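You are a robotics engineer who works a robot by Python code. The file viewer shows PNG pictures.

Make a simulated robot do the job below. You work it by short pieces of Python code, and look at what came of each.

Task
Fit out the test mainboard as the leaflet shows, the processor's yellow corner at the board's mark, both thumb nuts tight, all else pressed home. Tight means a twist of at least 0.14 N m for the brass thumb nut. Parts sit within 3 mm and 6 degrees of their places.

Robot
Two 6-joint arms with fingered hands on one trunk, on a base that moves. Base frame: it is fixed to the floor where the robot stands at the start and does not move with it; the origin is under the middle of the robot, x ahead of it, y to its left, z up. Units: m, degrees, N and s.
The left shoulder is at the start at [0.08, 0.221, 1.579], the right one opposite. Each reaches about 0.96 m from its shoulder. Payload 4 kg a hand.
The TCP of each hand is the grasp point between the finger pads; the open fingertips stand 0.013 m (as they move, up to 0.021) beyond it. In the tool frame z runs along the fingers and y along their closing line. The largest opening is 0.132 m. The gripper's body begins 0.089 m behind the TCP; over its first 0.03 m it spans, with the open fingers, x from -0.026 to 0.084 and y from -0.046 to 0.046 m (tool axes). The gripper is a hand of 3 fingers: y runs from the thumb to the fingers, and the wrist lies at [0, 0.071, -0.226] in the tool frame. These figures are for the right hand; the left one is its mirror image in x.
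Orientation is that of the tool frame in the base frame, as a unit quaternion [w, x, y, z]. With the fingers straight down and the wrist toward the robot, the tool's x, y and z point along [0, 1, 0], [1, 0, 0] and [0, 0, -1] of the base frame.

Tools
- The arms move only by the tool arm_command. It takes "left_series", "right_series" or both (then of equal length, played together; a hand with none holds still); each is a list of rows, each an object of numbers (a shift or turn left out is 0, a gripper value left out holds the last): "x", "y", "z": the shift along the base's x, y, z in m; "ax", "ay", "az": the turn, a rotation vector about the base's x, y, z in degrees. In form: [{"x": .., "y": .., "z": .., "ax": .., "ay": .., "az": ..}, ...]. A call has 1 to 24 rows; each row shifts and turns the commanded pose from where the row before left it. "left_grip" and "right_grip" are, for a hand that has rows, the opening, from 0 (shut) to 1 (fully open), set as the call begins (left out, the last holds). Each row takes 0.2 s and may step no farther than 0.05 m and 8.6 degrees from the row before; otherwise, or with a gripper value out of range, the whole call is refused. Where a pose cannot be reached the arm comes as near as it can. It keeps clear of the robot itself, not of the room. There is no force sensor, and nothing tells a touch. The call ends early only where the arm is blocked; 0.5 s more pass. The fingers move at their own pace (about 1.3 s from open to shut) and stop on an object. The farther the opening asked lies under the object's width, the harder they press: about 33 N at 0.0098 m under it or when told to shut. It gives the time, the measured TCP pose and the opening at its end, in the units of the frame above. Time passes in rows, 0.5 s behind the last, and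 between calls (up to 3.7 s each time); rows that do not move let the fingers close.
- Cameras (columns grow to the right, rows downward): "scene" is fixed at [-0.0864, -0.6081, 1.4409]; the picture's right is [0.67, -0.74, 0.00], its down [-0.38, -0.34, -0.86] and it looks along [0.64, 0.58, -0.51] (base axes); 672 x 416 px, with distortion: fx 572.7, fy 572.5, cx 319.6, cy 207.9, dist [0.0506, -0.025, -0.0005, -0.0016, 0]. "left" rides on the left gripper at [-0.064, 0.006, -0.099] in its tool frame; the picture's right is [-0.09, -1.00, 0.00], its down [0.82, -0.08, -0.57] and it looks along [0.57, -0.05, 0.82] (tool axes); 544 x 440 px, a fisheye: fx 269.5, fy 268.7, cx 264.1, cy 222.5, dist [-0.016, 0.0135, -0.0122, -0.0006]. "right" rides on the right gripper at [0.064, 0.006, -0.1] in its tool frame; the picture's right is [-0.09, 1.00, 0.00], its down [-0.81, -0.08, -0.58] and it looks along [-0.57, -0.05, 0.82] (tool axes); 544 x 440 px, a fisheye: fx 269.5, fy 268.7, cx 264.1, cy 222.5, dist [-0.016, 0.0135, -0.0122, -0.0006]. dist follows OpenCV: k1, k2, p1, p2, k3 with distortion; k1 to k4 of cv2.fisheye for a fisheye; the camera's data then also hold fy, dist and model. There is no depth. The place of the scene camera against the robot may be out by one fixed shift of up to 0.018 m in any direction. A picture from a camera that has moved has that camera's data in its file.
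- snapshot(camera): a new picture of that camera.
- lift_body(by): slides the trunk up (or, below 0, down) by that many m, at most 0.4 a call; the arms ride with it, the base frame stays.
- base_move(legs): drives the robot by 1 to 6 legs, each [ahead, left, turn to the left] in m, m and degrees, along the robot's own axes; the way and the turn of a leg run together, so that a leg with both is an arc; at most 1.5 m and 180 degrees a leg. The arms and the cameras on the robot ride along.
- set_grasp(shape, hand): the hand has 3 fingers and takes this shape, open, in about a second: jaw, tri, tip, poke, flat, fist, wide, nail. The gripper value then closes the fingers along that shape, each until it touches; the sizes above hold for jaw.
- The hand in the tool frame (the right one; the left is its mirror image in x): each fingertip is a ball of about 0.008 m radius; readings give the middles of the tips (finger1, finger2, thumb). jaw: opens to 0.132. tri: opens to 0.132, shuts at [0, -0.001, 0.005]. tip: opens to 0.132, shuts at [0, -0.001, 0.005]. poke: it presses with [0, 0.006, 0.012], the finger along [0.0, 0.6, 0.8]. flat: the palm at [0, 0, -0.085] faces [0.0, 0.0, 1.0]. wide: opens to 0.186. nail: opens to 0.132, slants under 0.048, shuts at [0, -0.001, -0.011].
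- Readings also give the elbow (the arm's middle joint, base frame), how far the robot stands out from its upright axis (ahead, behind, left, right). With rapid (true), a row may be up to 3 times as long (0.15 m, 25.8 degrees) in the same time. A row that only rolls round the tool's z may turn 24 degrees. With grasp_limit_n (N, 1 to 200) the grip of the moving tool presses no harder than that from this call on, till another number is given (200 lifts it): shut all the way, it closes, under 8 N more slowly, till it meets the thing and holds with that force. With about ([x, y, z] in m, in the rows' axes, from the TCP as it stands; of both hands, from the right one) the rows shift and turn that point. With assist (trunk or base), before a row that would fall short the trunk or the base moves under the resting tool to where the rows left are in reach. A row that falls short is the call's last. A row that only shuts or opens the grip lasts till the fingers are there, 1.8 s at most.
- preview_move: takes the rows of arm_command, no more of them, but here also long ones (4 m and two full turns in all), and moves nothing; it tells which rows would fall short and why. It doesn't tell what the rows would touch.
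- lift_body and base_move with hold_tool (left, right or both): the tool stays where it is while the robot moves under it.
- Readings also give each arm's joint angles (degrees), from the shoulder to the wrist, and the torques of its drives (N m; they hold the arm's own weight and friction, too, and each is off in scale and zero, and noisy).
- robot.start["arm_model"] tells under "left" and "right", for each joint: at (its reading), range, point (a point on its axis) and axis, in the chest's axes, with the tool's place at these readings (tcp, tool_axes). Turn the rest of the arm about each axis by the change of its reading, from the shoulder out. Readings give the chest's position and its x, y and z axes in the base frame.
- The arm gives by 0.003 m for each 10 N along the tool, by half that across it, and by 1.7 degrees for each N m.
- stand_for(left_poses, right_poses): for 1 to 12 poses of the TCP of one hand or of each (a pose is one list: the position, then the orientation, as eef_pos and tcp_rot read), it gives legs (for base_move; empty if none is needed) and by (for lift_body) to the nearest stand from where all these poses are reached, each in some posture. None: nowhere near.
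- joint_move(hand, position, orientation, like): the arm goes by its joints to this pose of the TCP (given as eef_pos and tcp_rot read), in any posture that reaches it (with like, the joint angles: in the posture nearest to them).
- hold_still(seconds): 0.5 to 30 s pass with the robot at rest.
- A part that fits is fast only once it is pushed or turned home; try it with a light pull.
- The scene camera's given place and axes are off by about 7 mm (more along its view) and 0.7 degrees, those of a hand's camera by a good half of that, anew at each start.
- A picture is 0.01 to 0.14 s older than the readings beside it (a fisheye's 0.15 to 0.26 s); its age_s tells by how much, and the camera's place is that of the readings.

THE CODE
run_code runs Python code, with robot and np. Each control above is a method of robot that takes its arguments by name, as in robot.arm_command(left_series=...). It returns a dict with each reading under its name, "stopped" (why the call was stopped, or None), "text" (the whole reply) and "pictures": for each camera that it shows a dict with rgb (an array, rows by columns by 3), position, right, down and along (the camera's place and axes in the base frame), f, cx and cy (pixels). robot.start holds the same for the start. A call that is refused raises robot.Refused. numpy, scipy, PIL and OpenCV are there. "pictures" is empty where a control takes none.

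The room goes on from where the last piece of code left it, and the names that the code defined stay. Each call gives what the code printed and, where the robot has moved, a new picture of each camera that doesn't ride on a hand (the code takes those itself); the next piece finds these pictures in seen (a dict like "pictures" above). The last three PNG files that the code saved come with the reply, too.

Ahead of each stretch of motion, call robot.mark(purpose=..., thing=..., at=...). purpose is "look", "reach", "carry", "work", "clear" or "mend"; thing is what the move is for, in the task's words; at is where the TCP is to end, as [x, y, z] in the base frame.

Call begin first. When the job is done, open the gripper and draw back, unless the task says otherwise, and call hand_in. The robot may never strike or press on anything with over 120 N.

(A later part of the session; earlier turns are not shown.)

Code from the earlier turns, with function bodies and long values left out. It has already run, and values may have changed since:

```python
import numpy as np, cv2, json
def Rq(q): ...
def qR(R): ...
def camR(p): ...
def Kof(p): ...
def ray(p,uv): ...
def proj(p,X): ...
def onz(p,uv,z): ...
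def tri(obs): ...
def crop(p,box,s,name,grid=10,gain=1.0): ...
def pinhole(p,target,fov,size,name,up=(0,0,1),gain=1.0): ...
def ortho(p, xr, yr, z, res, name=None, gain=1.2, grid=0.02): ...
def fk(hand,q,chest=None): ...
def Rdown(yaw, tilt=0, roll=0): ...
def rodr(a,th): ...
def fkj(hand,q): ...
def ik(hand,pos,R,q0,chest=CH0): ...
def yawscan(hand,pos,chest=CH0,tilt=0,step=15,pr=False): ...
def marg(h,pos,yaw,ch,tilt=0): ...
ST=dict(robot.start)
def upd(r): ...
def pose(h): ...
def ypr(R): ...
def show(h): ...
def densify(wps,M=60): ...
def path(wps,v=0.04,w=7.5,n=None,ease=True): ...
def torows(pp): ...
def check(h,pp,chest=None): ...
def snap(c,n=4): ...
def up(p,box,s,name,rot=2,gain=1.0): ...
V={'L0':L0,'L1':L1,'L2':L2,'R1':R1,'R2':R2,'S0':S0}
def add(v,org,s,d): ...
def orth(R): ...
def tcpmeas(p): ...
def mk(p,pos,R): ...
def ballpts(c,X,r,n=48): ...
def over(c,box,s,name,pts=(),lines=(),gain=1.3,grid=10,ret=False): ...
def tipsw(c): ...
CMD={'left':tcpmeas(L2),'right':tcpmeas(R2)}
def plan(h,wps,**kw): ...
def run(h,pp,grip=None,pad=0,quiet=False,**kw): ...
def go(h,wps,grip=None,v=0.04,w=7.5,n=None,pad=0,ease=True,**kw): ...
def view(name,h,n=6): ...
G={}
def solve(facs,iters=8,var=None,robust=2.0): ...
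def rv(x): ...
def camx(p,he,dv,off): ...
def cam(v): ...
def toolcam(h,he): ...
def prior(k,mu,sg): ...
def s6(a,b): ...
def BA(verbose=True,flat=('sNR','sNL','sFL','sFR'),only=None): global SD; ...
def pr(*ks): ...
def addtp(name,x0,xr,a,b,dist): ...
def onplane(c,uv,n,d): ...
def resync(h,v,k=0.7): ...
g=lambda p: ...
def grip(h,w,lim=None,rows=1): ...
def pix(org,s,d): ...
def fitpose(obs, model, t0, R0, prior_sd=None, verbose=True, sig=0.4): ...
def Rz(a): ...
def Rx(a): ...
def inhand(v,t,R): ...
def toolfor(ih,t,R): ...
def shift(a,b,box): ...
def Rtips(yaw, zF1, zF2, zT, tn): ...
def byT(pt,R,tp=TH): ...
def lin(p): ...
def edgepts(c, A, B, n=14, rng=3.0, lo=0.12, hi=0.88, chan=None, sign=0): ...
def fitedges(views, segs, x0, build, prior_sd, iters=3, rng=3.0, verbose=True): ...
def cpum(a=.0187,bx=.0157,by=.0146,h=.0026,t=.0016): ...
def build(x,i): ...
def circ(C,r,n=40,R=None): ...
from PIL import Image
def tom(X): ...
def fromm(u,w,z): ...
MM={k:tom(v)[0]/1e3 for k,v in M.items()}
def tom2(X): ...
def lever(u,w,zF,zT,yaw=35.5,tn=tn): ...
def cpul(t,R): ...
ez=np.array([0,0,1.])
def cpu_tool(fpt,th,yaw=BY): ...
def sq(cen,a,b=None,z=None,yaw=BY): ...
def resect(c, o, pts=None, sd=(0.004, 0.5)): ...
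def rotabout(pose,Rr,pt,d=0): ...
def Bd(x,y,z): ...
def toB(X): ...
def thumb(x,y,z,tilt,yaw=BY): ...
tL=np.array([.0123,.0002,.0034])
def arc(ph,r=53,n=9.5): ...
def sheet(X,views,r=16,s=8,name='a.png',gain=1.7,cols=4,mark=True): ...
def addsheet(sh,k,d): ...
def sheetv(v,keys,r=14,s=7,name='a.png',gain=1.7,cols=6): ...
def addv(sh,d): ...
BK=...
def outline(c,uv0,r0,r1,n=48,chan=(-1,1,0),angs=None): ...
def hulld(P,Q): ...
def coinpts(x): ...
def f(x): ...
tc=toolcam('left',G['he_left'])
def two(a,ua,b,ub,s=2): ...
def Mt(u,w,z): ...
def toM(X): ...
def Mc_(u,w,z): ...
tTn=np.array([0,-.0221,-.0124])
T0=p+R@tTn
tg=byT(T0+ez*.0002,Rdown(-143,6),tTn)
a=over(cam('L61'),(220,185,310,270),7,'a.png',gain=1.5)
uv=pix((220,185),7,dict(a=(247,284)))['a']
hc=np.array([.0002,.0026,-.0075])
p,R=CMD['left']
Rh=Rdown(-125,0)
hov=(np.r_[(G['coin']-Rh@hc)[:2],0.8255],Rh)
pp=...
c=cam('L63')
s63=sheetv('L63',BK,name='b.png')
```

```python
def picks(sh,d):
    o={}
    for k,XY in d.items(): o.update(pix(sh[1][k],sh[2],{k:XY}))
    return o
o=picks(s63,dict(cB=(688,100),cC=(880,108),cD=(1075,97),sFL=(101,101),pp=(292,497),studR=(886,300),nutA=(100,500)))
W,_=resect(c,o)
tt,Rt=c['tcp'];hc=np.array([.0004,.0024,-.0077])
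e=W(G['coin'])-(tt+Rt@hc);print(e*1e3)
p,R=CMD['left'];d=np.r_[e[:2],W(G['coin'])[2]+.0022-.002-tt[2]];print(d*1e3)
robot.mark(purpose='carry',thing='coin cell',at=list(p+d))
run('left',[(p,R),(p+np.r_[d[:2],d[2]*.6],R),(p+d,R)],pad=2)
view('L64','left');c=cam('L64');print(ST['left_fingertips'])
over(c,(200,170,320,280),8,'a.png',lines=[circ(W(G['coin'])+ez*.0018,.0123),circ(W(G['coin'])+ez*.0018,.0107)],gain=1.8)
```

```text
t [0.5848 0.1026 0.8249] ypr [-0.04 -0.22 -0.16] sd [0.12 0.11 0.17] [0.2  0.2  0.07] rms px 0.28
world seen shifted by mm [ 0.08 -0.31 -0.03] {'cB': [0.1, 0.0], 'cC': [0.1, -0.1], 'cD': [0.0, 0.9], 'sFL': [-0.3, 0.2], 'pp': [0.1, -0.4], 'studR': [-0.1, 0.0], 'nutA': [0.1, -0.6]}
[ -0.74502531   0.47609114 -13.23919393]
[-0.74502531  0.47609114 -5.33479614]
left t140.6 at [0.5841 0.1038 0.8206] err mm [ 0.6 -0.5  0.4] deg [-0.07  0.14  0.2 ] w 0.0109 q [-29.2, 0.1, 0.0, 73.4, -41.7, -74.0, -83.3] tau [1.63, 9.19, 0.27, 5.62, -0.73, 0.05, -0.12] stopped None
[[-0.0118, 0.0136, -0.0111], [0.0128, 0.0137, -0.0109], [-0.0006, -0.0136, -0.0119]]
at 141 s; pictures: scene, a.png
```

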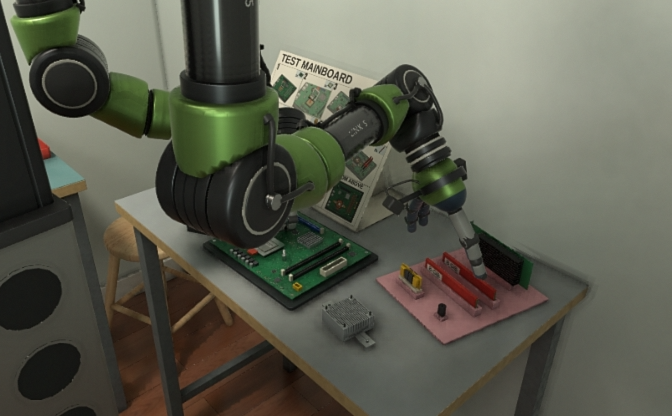

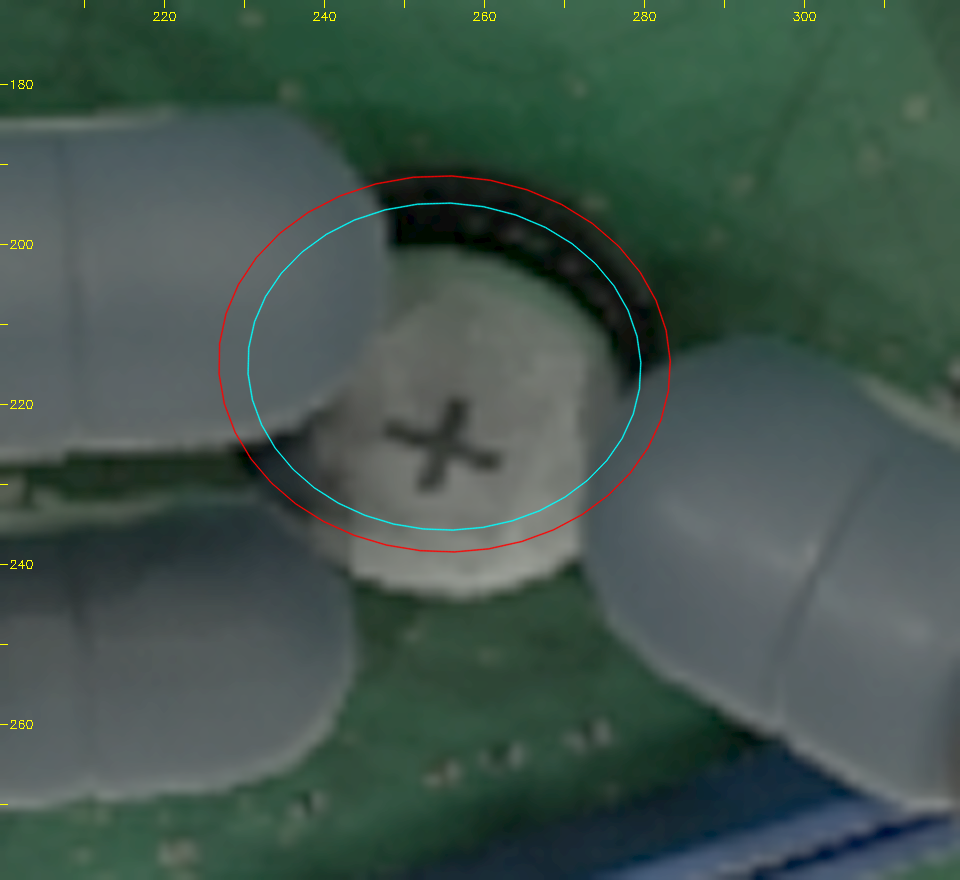

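```python
p,R=CMD['left']
run('left',[(p,R),(p-ez*.0007,R)],quiet=True)
p,R=CMD['left']
robot.mark(purpose='clear',thing='coin cell',at=list(p+ez*.006))
run('left',[(p,R)]*4+[(p+ez*.003,R),(p+ez*.006,R)],grip=0.024,pad=2)
view('L65','left');c=cam('L65');print(ST['left_fingertips'])
over(c,(200,160,320,270),8,'a.png',lines=[circ(W(G['coin'])+ez*.0018,.0123),circ(W(G['coin'])+ez*.0032,.010)],gain=1.8)
crop(c,(215,170,295,250),12,'b.png',gain=2.0)
```

```text
left t143.6 at [0.5832 0.1038 0.8255] err mm [-0.3 -0.5  0. ] deg [-0.07  0.14  0.2 ] w 0.0233 q [-29.2, -0.3, 0.0, 74.8, -41.5, -74.7, -84.1] tau [1.02, 8.78, 0.57, 6.47, -0.62, -0.14, -0.19] stopped None
[[-0.0122, 0.02, -0.0109], [0.0125, 0.0196, -0.0108], [-0.0005, -0.0208, -0.0119]]
at 144 s; pictures: scene, a.png, b.png
```

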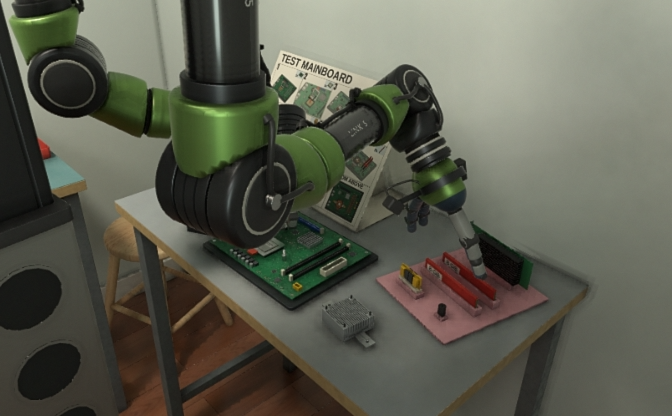

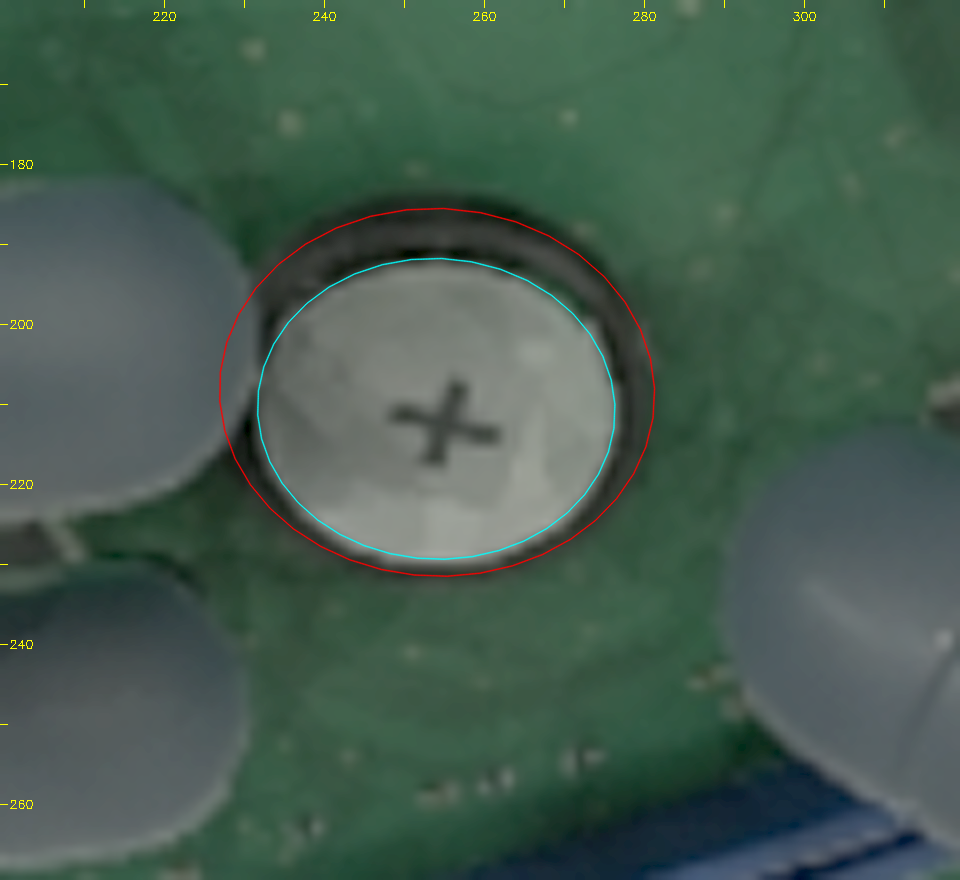

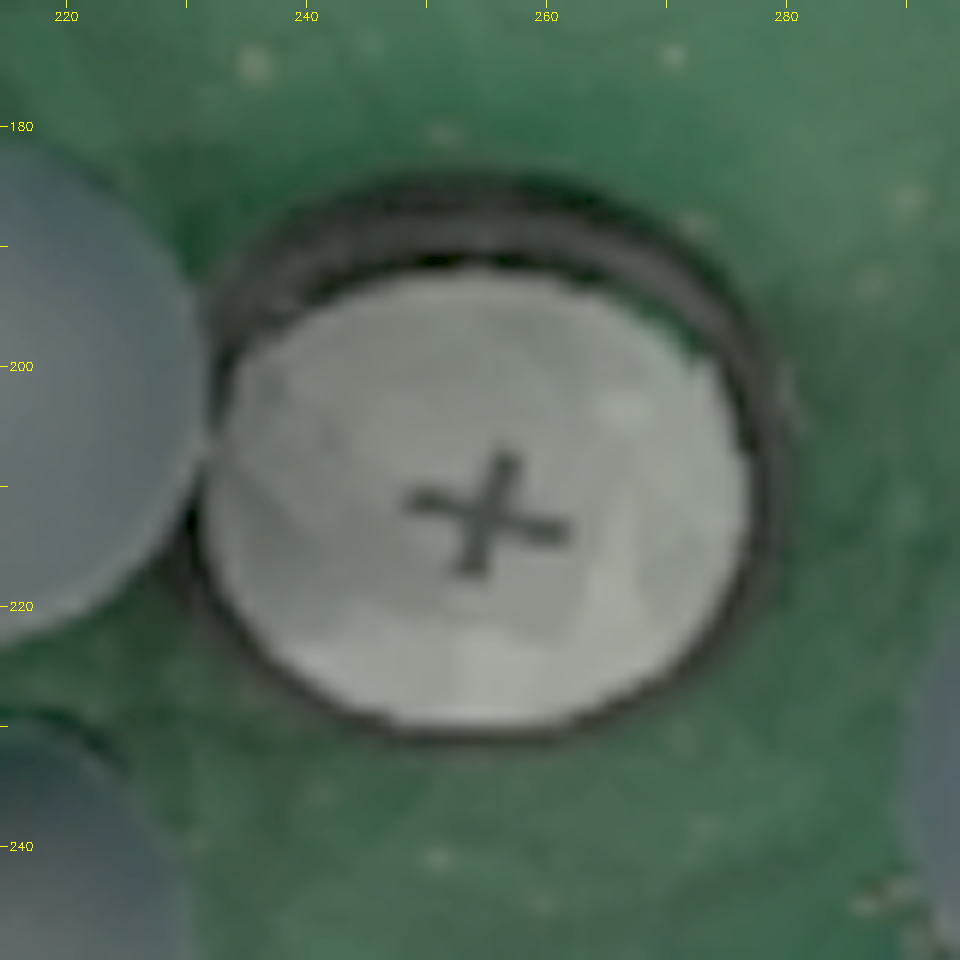

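```python
p,R=CMD['left'];cen=W(G['coin'])+(p-c['tcp'][0])
q=np.r_[(cen-R@[0,-.002,0])[:2],p[2]]
robot.mark(purpose='work',thing='coin cell',at=list(q-ez*.0115))
run('left',[(p,R),((p+q)/2,R),(q,R),(q-ez*.004,R),(q-ez*.008,R),(q-ez*.0115,R)],grip=0,pad=1,grasp_limit_n=15)
print(ST['left_fingertips'])
p1,_=CMD['left']
robot.mark(purpose='clear',thing='coin cell',at=list(q+ez*.012))
run('left',[(p1,R),(q-ez*.004,R),(q+ez*.005,R),(q+ez*.012,R)],grip=0.034,pad=2)
view('L66','left');c=cam('L66')
over(c,(200,150,320,260),8,'a.png',lines=[circ(W(G['coin'])+ez*.0018,.0123),circ(W(G['coin'])+ez*.0032,.010)],gain=1.8)
crop(c,(215,155,295,235),12,'b.png',gain=2.0)
```

```text
left t145.4 at [0.5826 0.0994 0.8171] err mm [ 1.5 -0.5  3.1] deg [-0.07  0.14  0.2 ] w 0.0 q [-29.9, 0.6, 0.0, 72.2, -41.8, -73.9, -82.3] tau [1.53, 7.92, 0.75, 4.32, -0.49, 0.12, -0.1] stopped None
[[-0.0122, 0.0044, -0.0134], [0.0117, 0.0045, -0.0133], [0.0008, -0.002, -0.0157]]
left t146.6 at [0.5817 0.0984 0.838 ] err mm [ 0.6 -1.5  0.5] deg [0.03 0.11 0.09] w 0.0337 q [-30.1, -0.9, 0.0, 77.7, -41.1, -77.0, -84.9] tau [1.96, 9.31, 0.34, 5.73, -0.67, -0.08, -0.12] stopped None
at 147 s; pictures: scene, a.png, b.png
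```

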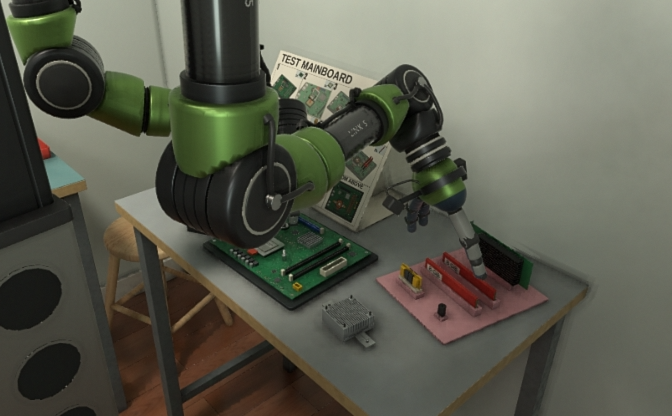

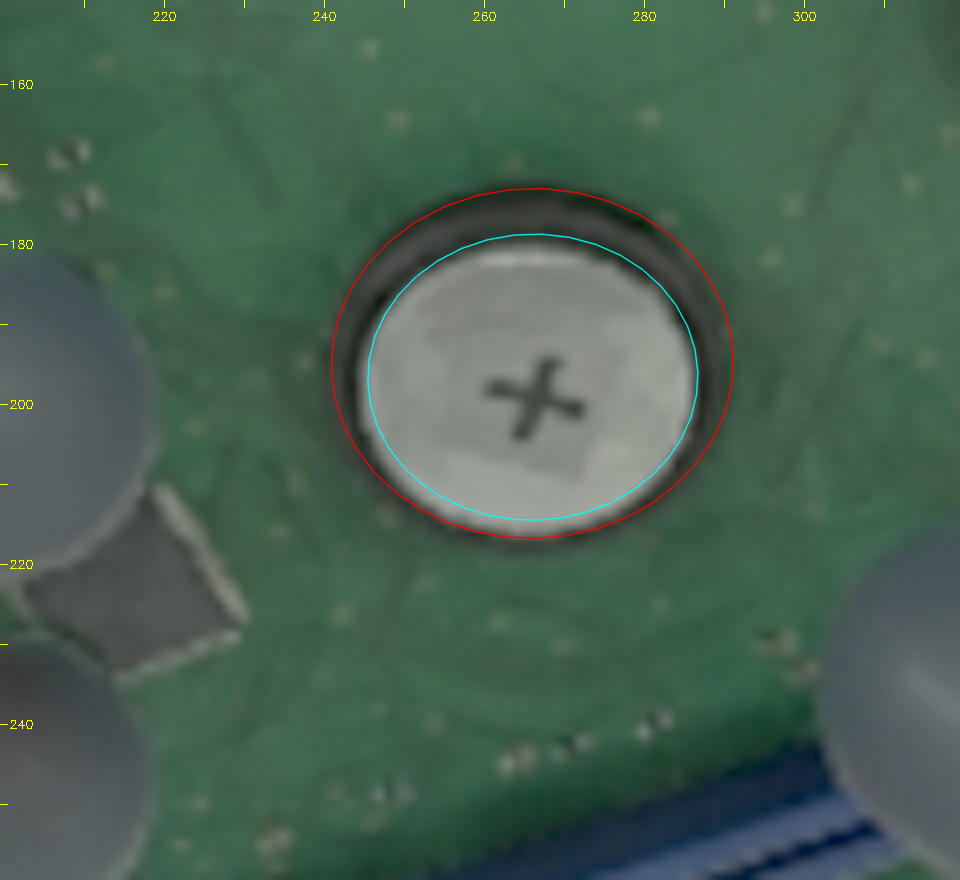

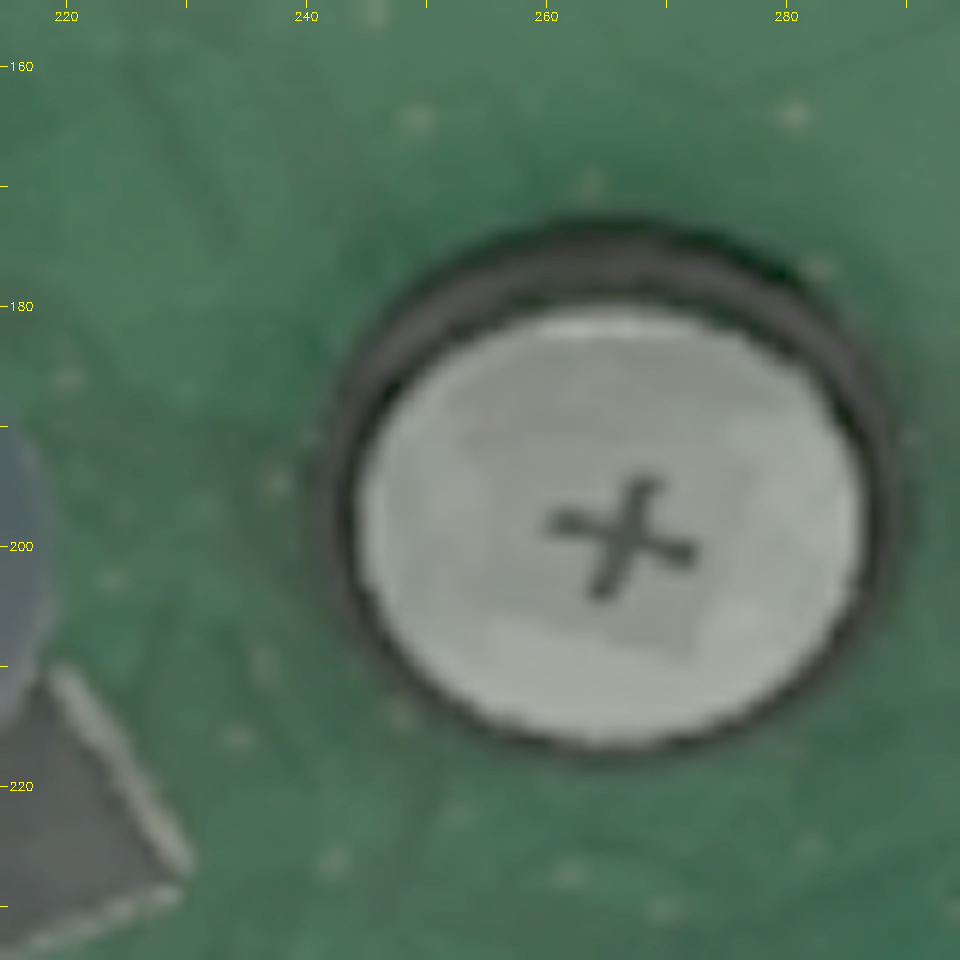

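```python
p,R=CMD['left'];Rr=Rdown(-105,0,14)
tK=np.array([-.0117,.0005,.0027])
print((Rr@tK).round(4),(Rr@tL).round(4),Rr[:,2])
tk=tK if (Rr@tK)[2]<(Rr@tL)[2] else tL
top=np.r_[cen[:2],0.8230]
up1=byT(top+ez*.045,Rdown(-115,0,7),tk)
robot.mark(purpose='work',thing='coin cell',at=list(byT(top+ez*.001,Rr,tk)[0]))
go('left',[up1])
upd(robot.set_grasp(shape='jaw',hand='left'))
view('L67','left')
go('left',[byT(top+ez*.040,Rdown(-110,0,11),tk),byT(top+ez*.014,Rr,tk)],grip=0,n=7,pad=1,grasp_limit_n=30)
view('L68','left');c=cam('L68');print(ST['left_fingertips'],((np.array(tipsw(c))-top)*1e3).round(1))
crop(c,(190,140,340,290),6,'a.png',gain=1.8)
```

```text
[-0.0105  0.0023 -0.0055] [ 0.0123 -0.0035 -0.0003] [ 0.23367861 -0.06261399 -0.97029573]
left t147.9 at [0.5926 0.0973 0.8724] err mm [-0.1  0.1  0.3] deg [-0.16  0.22 -0.02] w 0.0339 q [-29.7, -3.0, 0.0, 85.9, -40.6, -82.4, -77.3] tau [1.8, 8.56, 0.88, 6.39, -0.64, 0.1, -0.18] stopped None
left t151.0 at [0.5935 0.0992 0.8429] err mm [ 0.8 -0.   0.4] deg [-0.22  0.24  0.03] w 0.0774 q [-31.1, -3.6, 0.0, 80.5, -42.6, -80.4, -59.9] tau [1.09, 8.47, 0.47, 6.14, -0.6, -0.07, -0.16] stopped None
[[-0.0115, 0.0444, 0.0058], [0.0119, 0.0474, 0.0052], [0.0, -0.0485, 0.0046]] [[ -9.7 -43.1  12.3]
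 [ 11.3 -51.8  18.5]
 [ 24.8  43.9  15.9]]
at 152 s; pictures: scene, a.png
```

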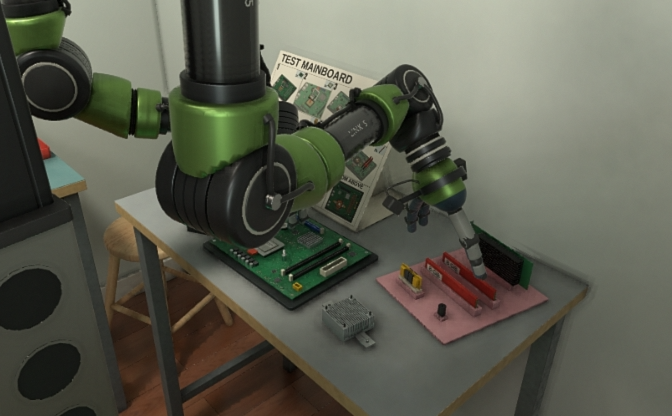

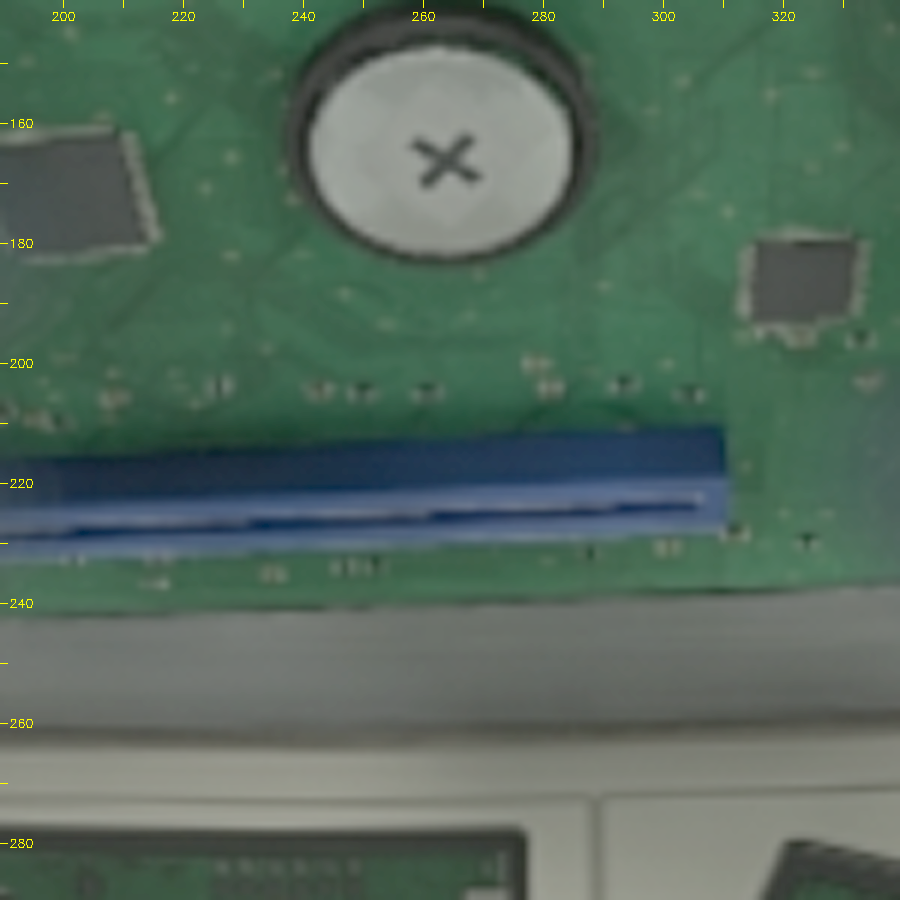

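```python
r=grip('left',0,rows=1)
print(ST['left_width'])
if ST['left_width']>0.002: grip('left',0,rows=1)
tk=np.array(ST['left_fingertips'][0]);print(tk)
if ST['left_width']<0.002:
    run('left',[CMD['left']]+[byT(top+ez*z,Rr,tk) for z in(.010,.006,.003,.0005)],pad=1)
    print(ST['left_fingertips'])
    view('L69','left');c=cam('L69');print(((np.array(tipsw(c))-top)*1e3).round(1))
    crop(c,(190,140,340,290),6,'a.png',gain=1.8)
```

```text
left t154.3 w 0.0002 tips [[-0.012, 0.0012, 0.0029], [0.0122, 0.0018, 0.0032], [-0.0005, 0.0018, -0.0003]] at [0.5935, 0.0993, 0.8429] stopped None
0.0002
[-0.012   0.0012  0.0029]
left t155.4 at [0.5939 0.0976 0.836 ] err mm [ 0.8 -2.2  6.8] deg [-0.12  0.11  0.04] w 0.0002 q [-31.0, -2.8, 0.0, 78.1, -42.7, -79.1, -58.8] tau [2.69, 3.57, 0.67, 1.48, -0.53, -0.4, -0.28] stopped None
[[-0.0126, -0.0008, 0.0008], [0.0121, 0.0005, 0.0032], [-0.0002, 0.0035, -0.001]]
[[ 0.4 -0.   8.9]
 [23.8 -7.6 12.5]
 [10.5 -7.1 13.6]]
at 155 s; pictures: scene, a.png
```

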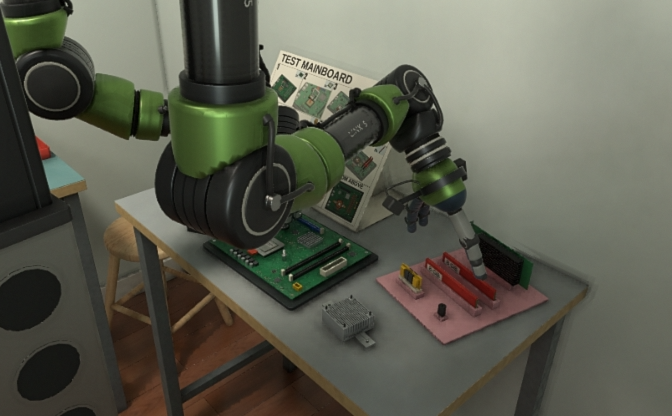

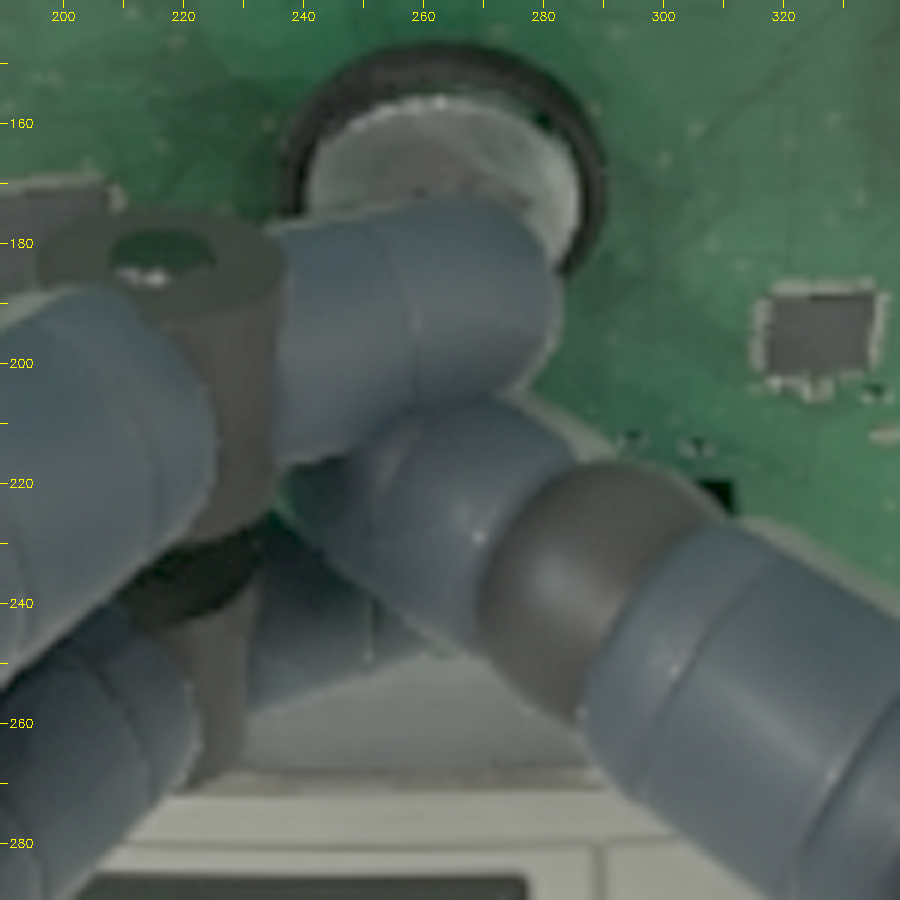

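```python
robot.mark(purpose='clear',thing='coin cell',at=list(V['L68']['cmd'][0]))
run('left',[CMD['left'],byT(top+ez*.008,Rr,tk),V['L68']['cmd']],grip=0.044,pad=2)
view('L70','left')
a=over(cam('L68'),(225,130,345,205),8,'a.png',gain=1.8);b=over(cam('L70'),(225,130,345,205),8,'a.png',gain=1.8);Image.fromarray(np.vstack([a,b])).save('a.png')
print('coin',shift(V['L68'],V['L70'],(252,156,276,176)),'board',shift(V['L68'],V['L70'],(200,100,330,135)),shift(V['L68'],V['L70'],(235,184,290,235)))
```

```text
left t156.5 at [0.5928 0.0997 0.844 ] err mm [0.1 0.5 1.5] deg [-0.1   0.35  0.17] w 0.0441 q [-31.1, -3.6, 0.0, 80.4, -42.5, -80.5, -60.0] tau [1.2, 7.89, 0.2, 5.74, -0.66, -0.06, -0.08] stopped None
coin (array([-1.44,  1.52], dtype=float32), 0.987) board (array([-1.15,  1.83], dtype=float32), 0.912) (array([-1.54,  1.36], dtype=float32), 0.966)
at 156 s; pictures: scene, a.png
```

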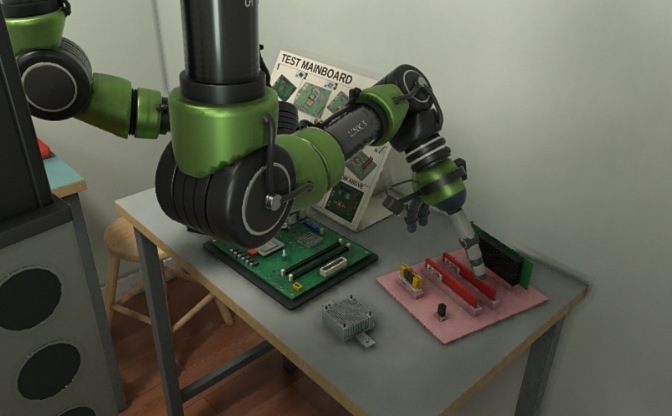

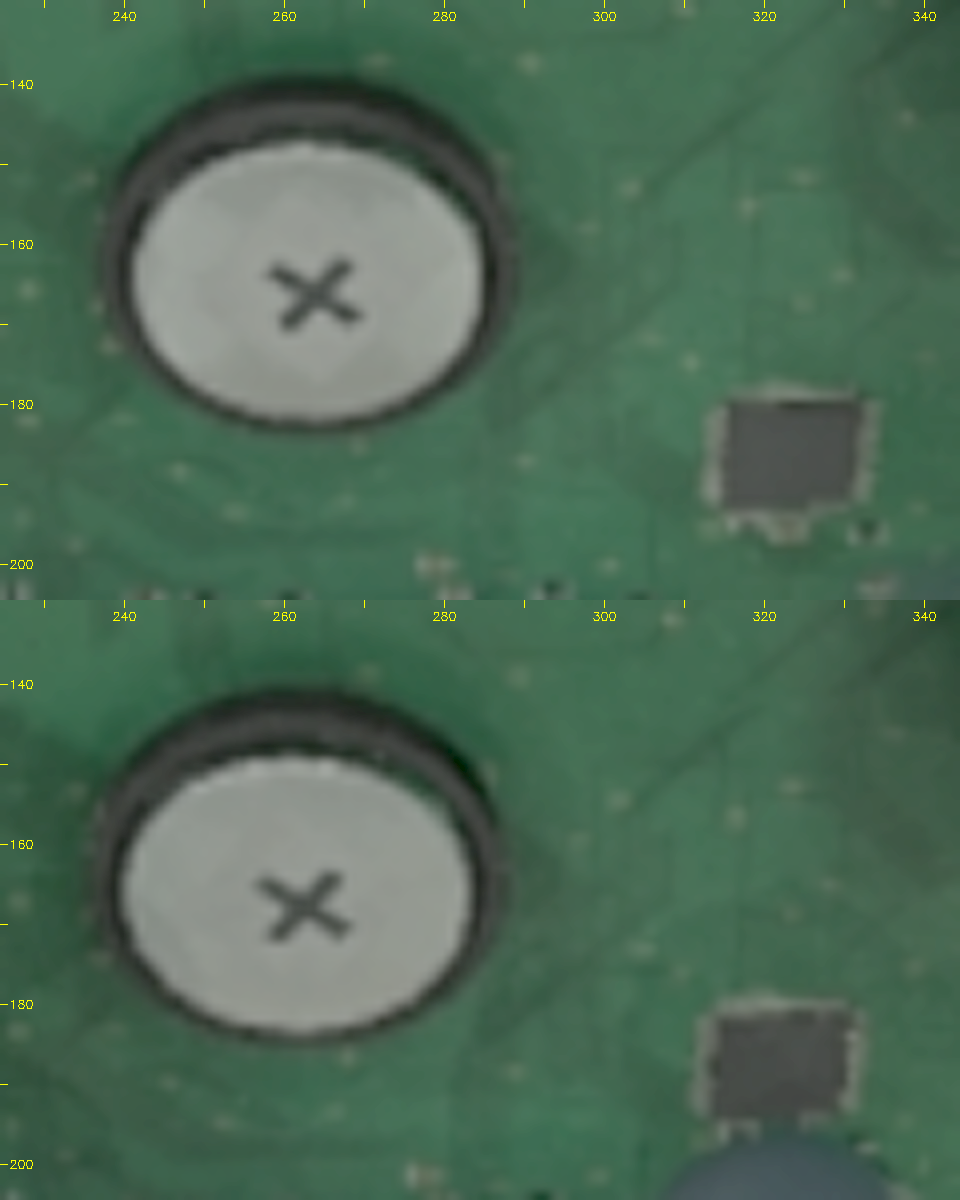

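```python
tmm=np.array([0.5985,0.3125,0.8048]);Rmm=Rz(34.5)
Rg=Rdown(34.5-90)
gp=Mt(0.2,27.2,15.8)
p,R=CMD['left']
pp=plan('left',[(p+[0,.01,.022],Rdown(-100,0,10)),(np.array([.59,.22,.868]),Rdown(-78,2,4)),(gp+[0,-.006,.028],Rg),(gp+ez*.014,Rg)],v=.04)
print(len(pp),check('left',pp))
robot.mark(purpose='mend',thing='small foam mat',at=list(gp))
run('left',pp,grip=0.040,pad=2)
view('L71','left');c=cam('L71')
over(c,(100,80,400,300),4,'a.png',lines=[[tmm+Rmm@MM[k] for k in ['mFR','mNR','mNL','mFL','mFR']],[tmm+Rmm@MM[k] for k in ['pedFR','pedNR','pedNL','pedFL','pedFR']]],gain=1.5)
```

```text
10 ([34, 28, 24, 23, 21, 19, 18, 17, 17, 19], array([  8.,   6.,   0.,  70., -35., -95., -61.]))
left t158.7 at [0.5849 0.3337 0.8356] err mm [ 1.6 -1.3  1. ] deg [-0.35  0.37  0.3 ] w 0.0396 q [8.3, 5.9, 0.0, 69.3, -35.0, -94.9, -60.4] tau [0.62, 10.34, 0.33, 5.86, -0.67, -0.17, -0.05] stopped None
at 159 s; pictures: scene, a.png
```

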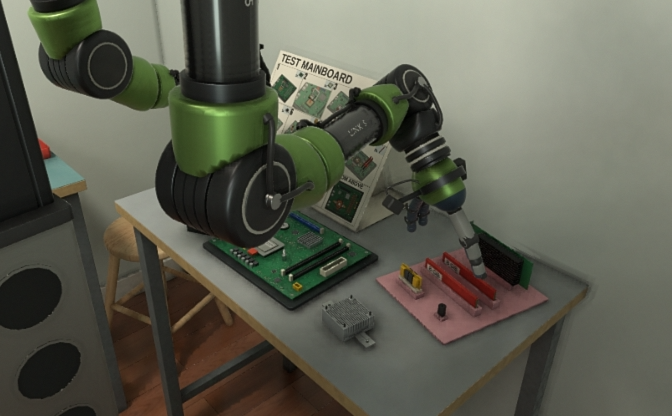

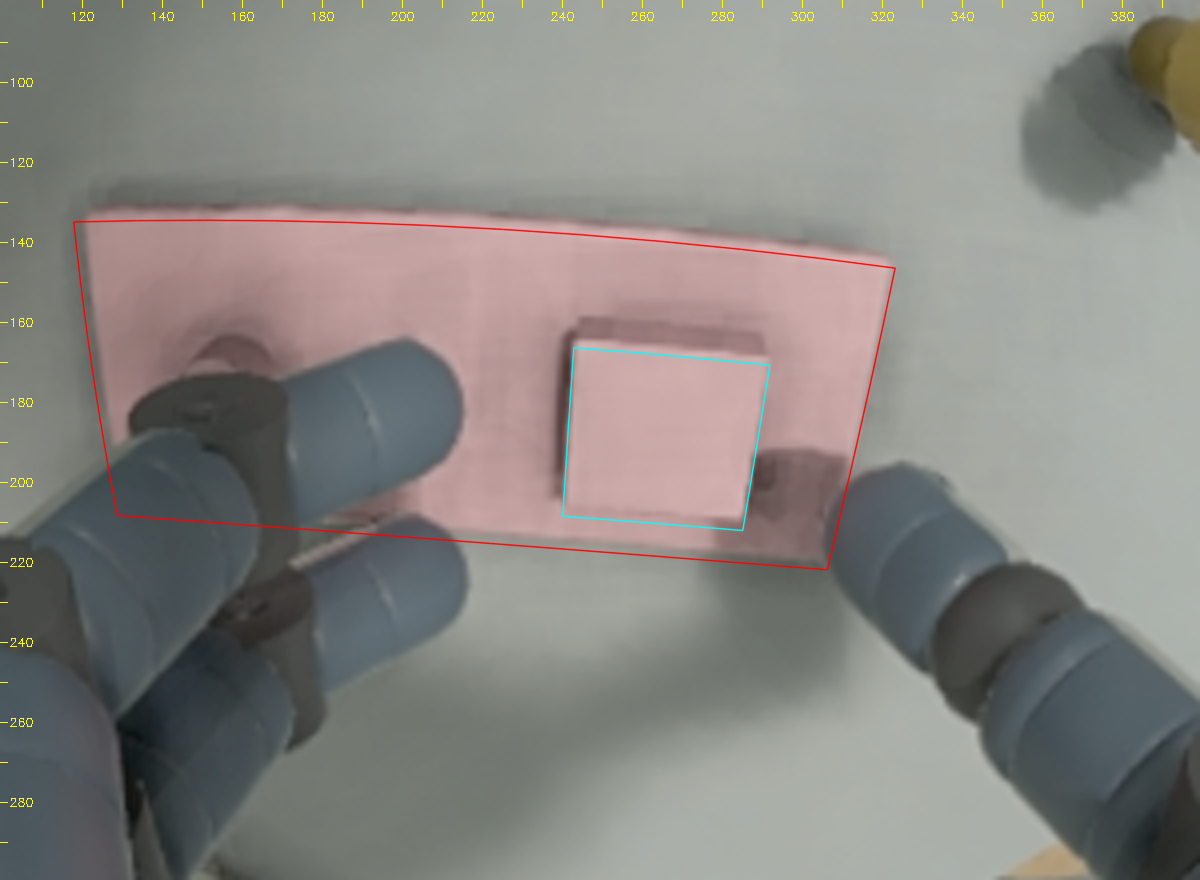

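```python
gp=gp-Rg[:,0]*.0007
go('left',[(gp,Rg)],n=3)
run('left',[CMD['left']]*2,grip=0.0205)
print(ST['left_fingertips'])
Rg2=Rdown(-96);gp2=np.r_[np.array([0.6214,0.3139])+Rz(-6)[:2,:2]@[0,.0272],gp[2]+.0003]
go('left',[(gp2,Rg2)],n=7)
robot.mark(purpose='clear',thing='small foam mat',at=list(gp2+ez*.03))
run('left',[CMD['left']]*2+[(gp2+ez*.012,Rg2),(gp2+ez*.03,Rg2)],grip=0.040,pad=2)
view('L72','left');c=cam('L72')
t0m=np.array([0.6214,0.3139,0.8048])
over(c,(60,40,480,300),3,'a.png',lines=[[t0m+Rz(-6)@MM[k] for k in ['mFR','mNR','mNL','mFL','mFR']]],gain=1.5)
```

```text
left t159.7 at [0.585  0.3357 0.8212] err mm [2.3 1.1 0.6] deg [-0.25  0.4   0.3 ] w 0.0396 q [8.4, 6.7, 0.0, 66.0, -35.0, -92.7, -59.0] tau [0.71, 11.35, 0.31, 5.32, -0.51, -0.25, -0.07] stopped None
left t161.2 at [0.5845 0.3351 0.8214] err mm [1.8 0.5 0.8] deg [-0.25  0.4   0.19] w 0.0209 q [8.3, 6.7, 0.0, 66.1, -35.0, -92.8, -59.0] tau [1.67, 8.58, 0.15, 5.0, -0.44, -0.24, -0.24] stopped None
[[-0.0122, 0.016, 0.0045], [0.0119, 0.0158, 0.0031], [-0.0005, -0.0161, 0.0016]]
left t163.1 at [0.626  0.3417 0.8206] err mm [ 1.8  0.7 -0.3] deg [-0.09  0.46  0.27] w 0.0194 q [7.5, 5.6, 0.0, 67.2, -42.2, -68.8, -88.8] tau [1.38, 10.75, 0.53, 6.8, -0.53, 0.05, -0.19] stopped None
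left t164.7 at [0.6247 0.3416 0.8505] err mm [ 0.5  0.6 -0.4] deg [0.01 0.23 0.27] w 0.0388 q [7.4, 3.6, 0.0, 74.9, -40.9, -73.0, -92.7] tau [1.41, 11.13, 0.32, 6.18, -0.54, -0.03, -0.24] stopped None
at 165 s; pictures: scene, a.png
```

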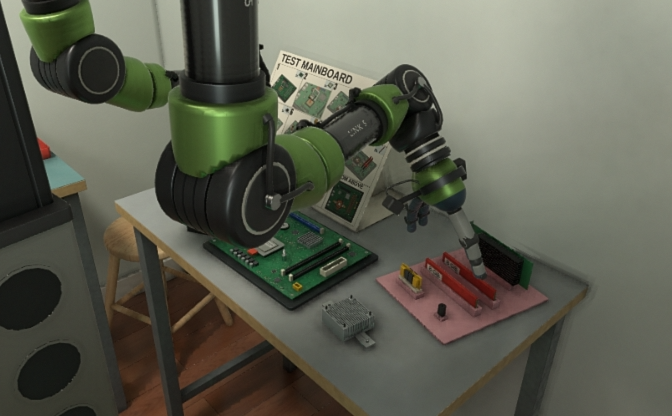

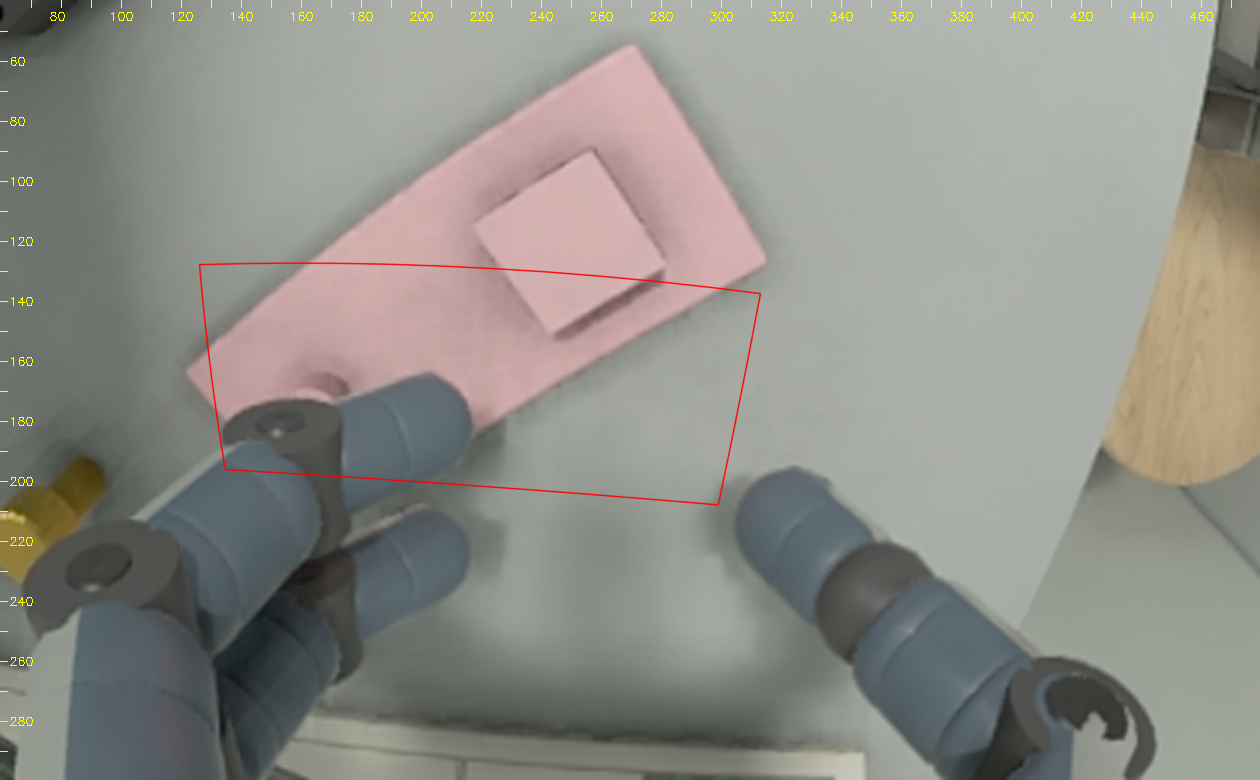

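```python
om=pix((60,40),3,dict(mNL=(634,44),mFL=(768,261),mNR=(186,371),pedNL=(593,148),pedFL=(665,265),pedFR=(551,332),pedNR=(474,226)))
tmm,Rmm=fitpose([(c,om)],MM,tmm,Rmm,prior_sd=[.02,.02,.002,.003,.003,.3])
ya=np.degrees(np.arctan2(Rmm[1,0],Rmm[0,0]));Rmm=Rz(ya);print(ST['left_fingertips'],tmm)
tmm[2]=0.8047
tA=np.array([.012,.0275,.0052]);piv=Mt(0,-40,0)
def Apos(a,u=-19.3,z=8.9): return piv+Rz(-a)@(Mt(u,27,z)-piv)
pp=plan('left',[byT(Apos(0,-22,24),Rg2,tA),byT(Apos(0,-24,9.5),Rg2,tA)],n=5)
pp+=[byT(Apos(a),Rg2,tA) for a in np.linspace(0,ya+6,9)]
pp+=[byT(Apos(ya+6,-23,14),Rg2,tA),byT(Apos(ya+6,-24,32),Rg2,tA)]
print(check('left',pp),[ (p+Rg2@tA).round(3).tolist() for p,_ in pp], piv+Rz(-ya-6)@(tmm-piv))
```

```text
t [0.6063 0.313  0.8051] ypr [ 3.165e+01  3.000e-02 -4.000e-02] sd [0.16 0.14 0.55] [0.18 0.17 0.17] rms px 0.43
[[-0.0121, 0.0277, 0.0059], [0.0118, 0.0277, 0.006], [-0.0001, -0.0296, 0.0038]] [0.60631069 0.3130232  0.80513251]
([42, 42, 43, 44, 46, 47, 48, 48, 48, 49, 49, 49, 49, 49, 50, 49, 46], array([ 13.,   1.,   0.,  76., -41., -68., -97.])) [[0.633, 0.312, 0.846], [0.622, 0.315, 0.842], [0.604, 0.318, 0.837], [0.586, 0.322, 0.832], [0.573, 0.324, 0.823], [0.572, 0.323, 0.814], [0.576, 0.326, 0.814], [0.58, 0.33, 0.814], [0.584, 0.334, 0.814], [0.589, 0.337, 0.814], [0.594, 0.34, 0.814], [0.599, 0.343, 0.814], [0.604, 0.345, 0.814], [0.61, 0.346, 0.814], [0.615, 0.348, 0.814], [0.611, 0.348, 0.819], [0.61, 0.348, 0.837]] [0.63148111 0.31875338 0.8047    ]
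at 165 s; pictures: none, as the robot has not moved
```

```python
robot.mark(purpose='mend',thing='small foam mat',at=list(pp[-3][0]))
run('left',pp,pad=2)
view('L73','left');c=cam('L73')
over(c,(60,60,480,320),3,'a.png',lines=[[t0m+Rz(-6)@MM[k] for k in ['mFR','mNR','mNL','mFL','mFR']]],gain=1.5)
```

```text
left t168.6 at [0.6027 0.378  0.8417] err mm [ 1.3  1.3 -0.2] deg [-0.09  0.46  0.38] w 0.0399 q [13.6, 1.4, 0.0, 75.9, -40.8, -68.2, -96.7] tau [1.26, 9.92, 0.4, 6.32, -0.55, 0.07, -0.24] stopped None
at 169 s; pictures: scene, a.png
```

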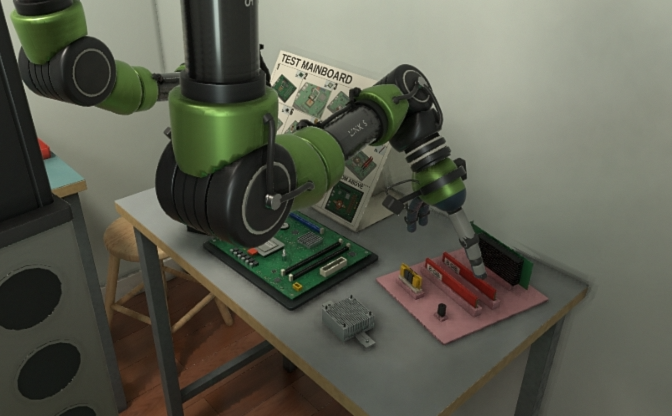

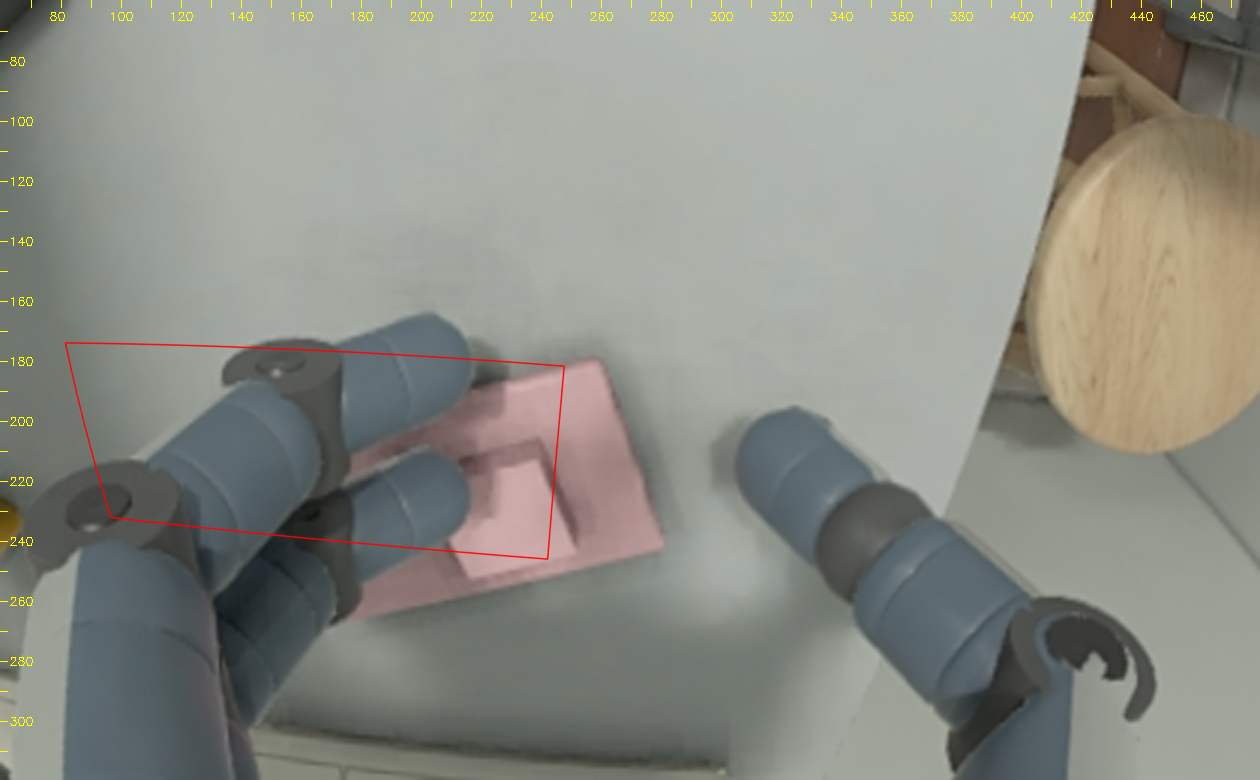

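```python
om=pix((60,60),3,dict(mNL=(601,360),mFL=(664,548),pedNL=(543,461),pedFL=(578,554),pedFR=(470,578)))
tmm,Rmm=fitpose([(c,om)],MM,np.array([.63,.32,.8047]),Rz(10),prior_sd=[.03,.03,.001,.003,.003,.5])
print((tmm-t0m)*1e3)
```

```text
t [0.6404 0.3318 0.8052] ypr [1.627e+01 4.000e-02 1.000e-02] sd [0.63 0.24 0.73] [0.17 0.18 0.43] rms px 0.50
[19.00403835 17.90552558  0.38301953]
at 169 s; pictures: none, as the robot has not moved
```

```python
Rmm=Rz(16.3);tmm[2]=.8047
po=Mt(0,-31.5,0);Rk=Rdown(-92,-3)
tP=np.array([0,.0042,.005])
def cage(X,z): return byT(np.r_[X[:2],.8047+z/1e3],Rk,tP)
print(toM([cage(po,9.6)[0]+Rk@t for t in [[-.012,.0115,.005],[.012,.0115,.005],[0,-.0125,.004]]]))
robot.mark(purpose='mend',thing='small foam mat',at=list(cage(po,9.6)[0]))
go('left',[cage(po+[-.012,.02,0],32),cage(po,24),cage(po,9.8)],grip=0.019,n=6)
run('left',[CMD['left']]*2,grip=0.0085)
e=np.array([0.6155,0.2855,0])
go('left',[cage(po+[-.02,-.004,0],9.8),cage(e,9.8)],n=6)
robot.mark(purpose='clear',thing='small foam mat',at=list(cage(e,50)[0]))
run('left',[CMD['left']]*2+[cage(e,22),cage(e,42),cage(e,52)],grip=0.034,pad=2)
view('L74','left');c=cam('L74')
over(c,(100,60,480,320),3,'a.png',lines=[[t0m+Rz(-6)@MM[k] for k in ['mFR','mNR','mNL','mFL','mFR']]],gain=1.5)
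```

```text
[[-13.7 -34.7   9.2]
 [  9.1 -42.2   9.2]
 [  5.2 -15.7  11.5]]
left t170.2 at [0.6497 0.3058 0.82  ] err mm [0.3 0.3 0.3] deg [-0.01  0.39  0.18] w 0.0182 q [0.4, 10.4, 0.0, 60.2, -44.9, -74.7, -78.2] tau [1.14, 11.68, 0.5, 5.71, -0.57, -0.05, -0.14] stopped None
left t171.1 at [0.6494 0.3057 0.8199] err mm [0.  0.2 0.2] deg [-0.01  0.39  0.18] w 0.0083 q [0.5, 10.4, 0.0, 60.3, -44.8, -74.7, -78.2] tau [1.56, 12.46, 0.5, 5.64, -0.68, -0.17, -0.15] stopped None
left t172.7 at [0.6151 0.2885 0.821 ] err mm [-0.5 -0.9  1.3] deg [-0.01  0.39  0.29] w 0.0096 q [-1.9, 4.4, 0.0, 67.7, -44.2, -77.3, -77.6] tau [0.84, 10.38, 0.57, 6.27, -0.54, -0.2, -0.14] stopped None
left t174.4 at [0.6162 0.289  0.8626] err mm [ 0.6 -0.4  0.7] deg [-0.13  0.39  0.18] w 0.0345 q [-2.0, 1.8, 0.0, 78.3, -43.3, -83.2, -83.2] tau [0.97, 9.9, 0.68, 6.34, -0.68, -0.16, -0.2] stopped None
at 174 s; pictures: scene, a.png
```

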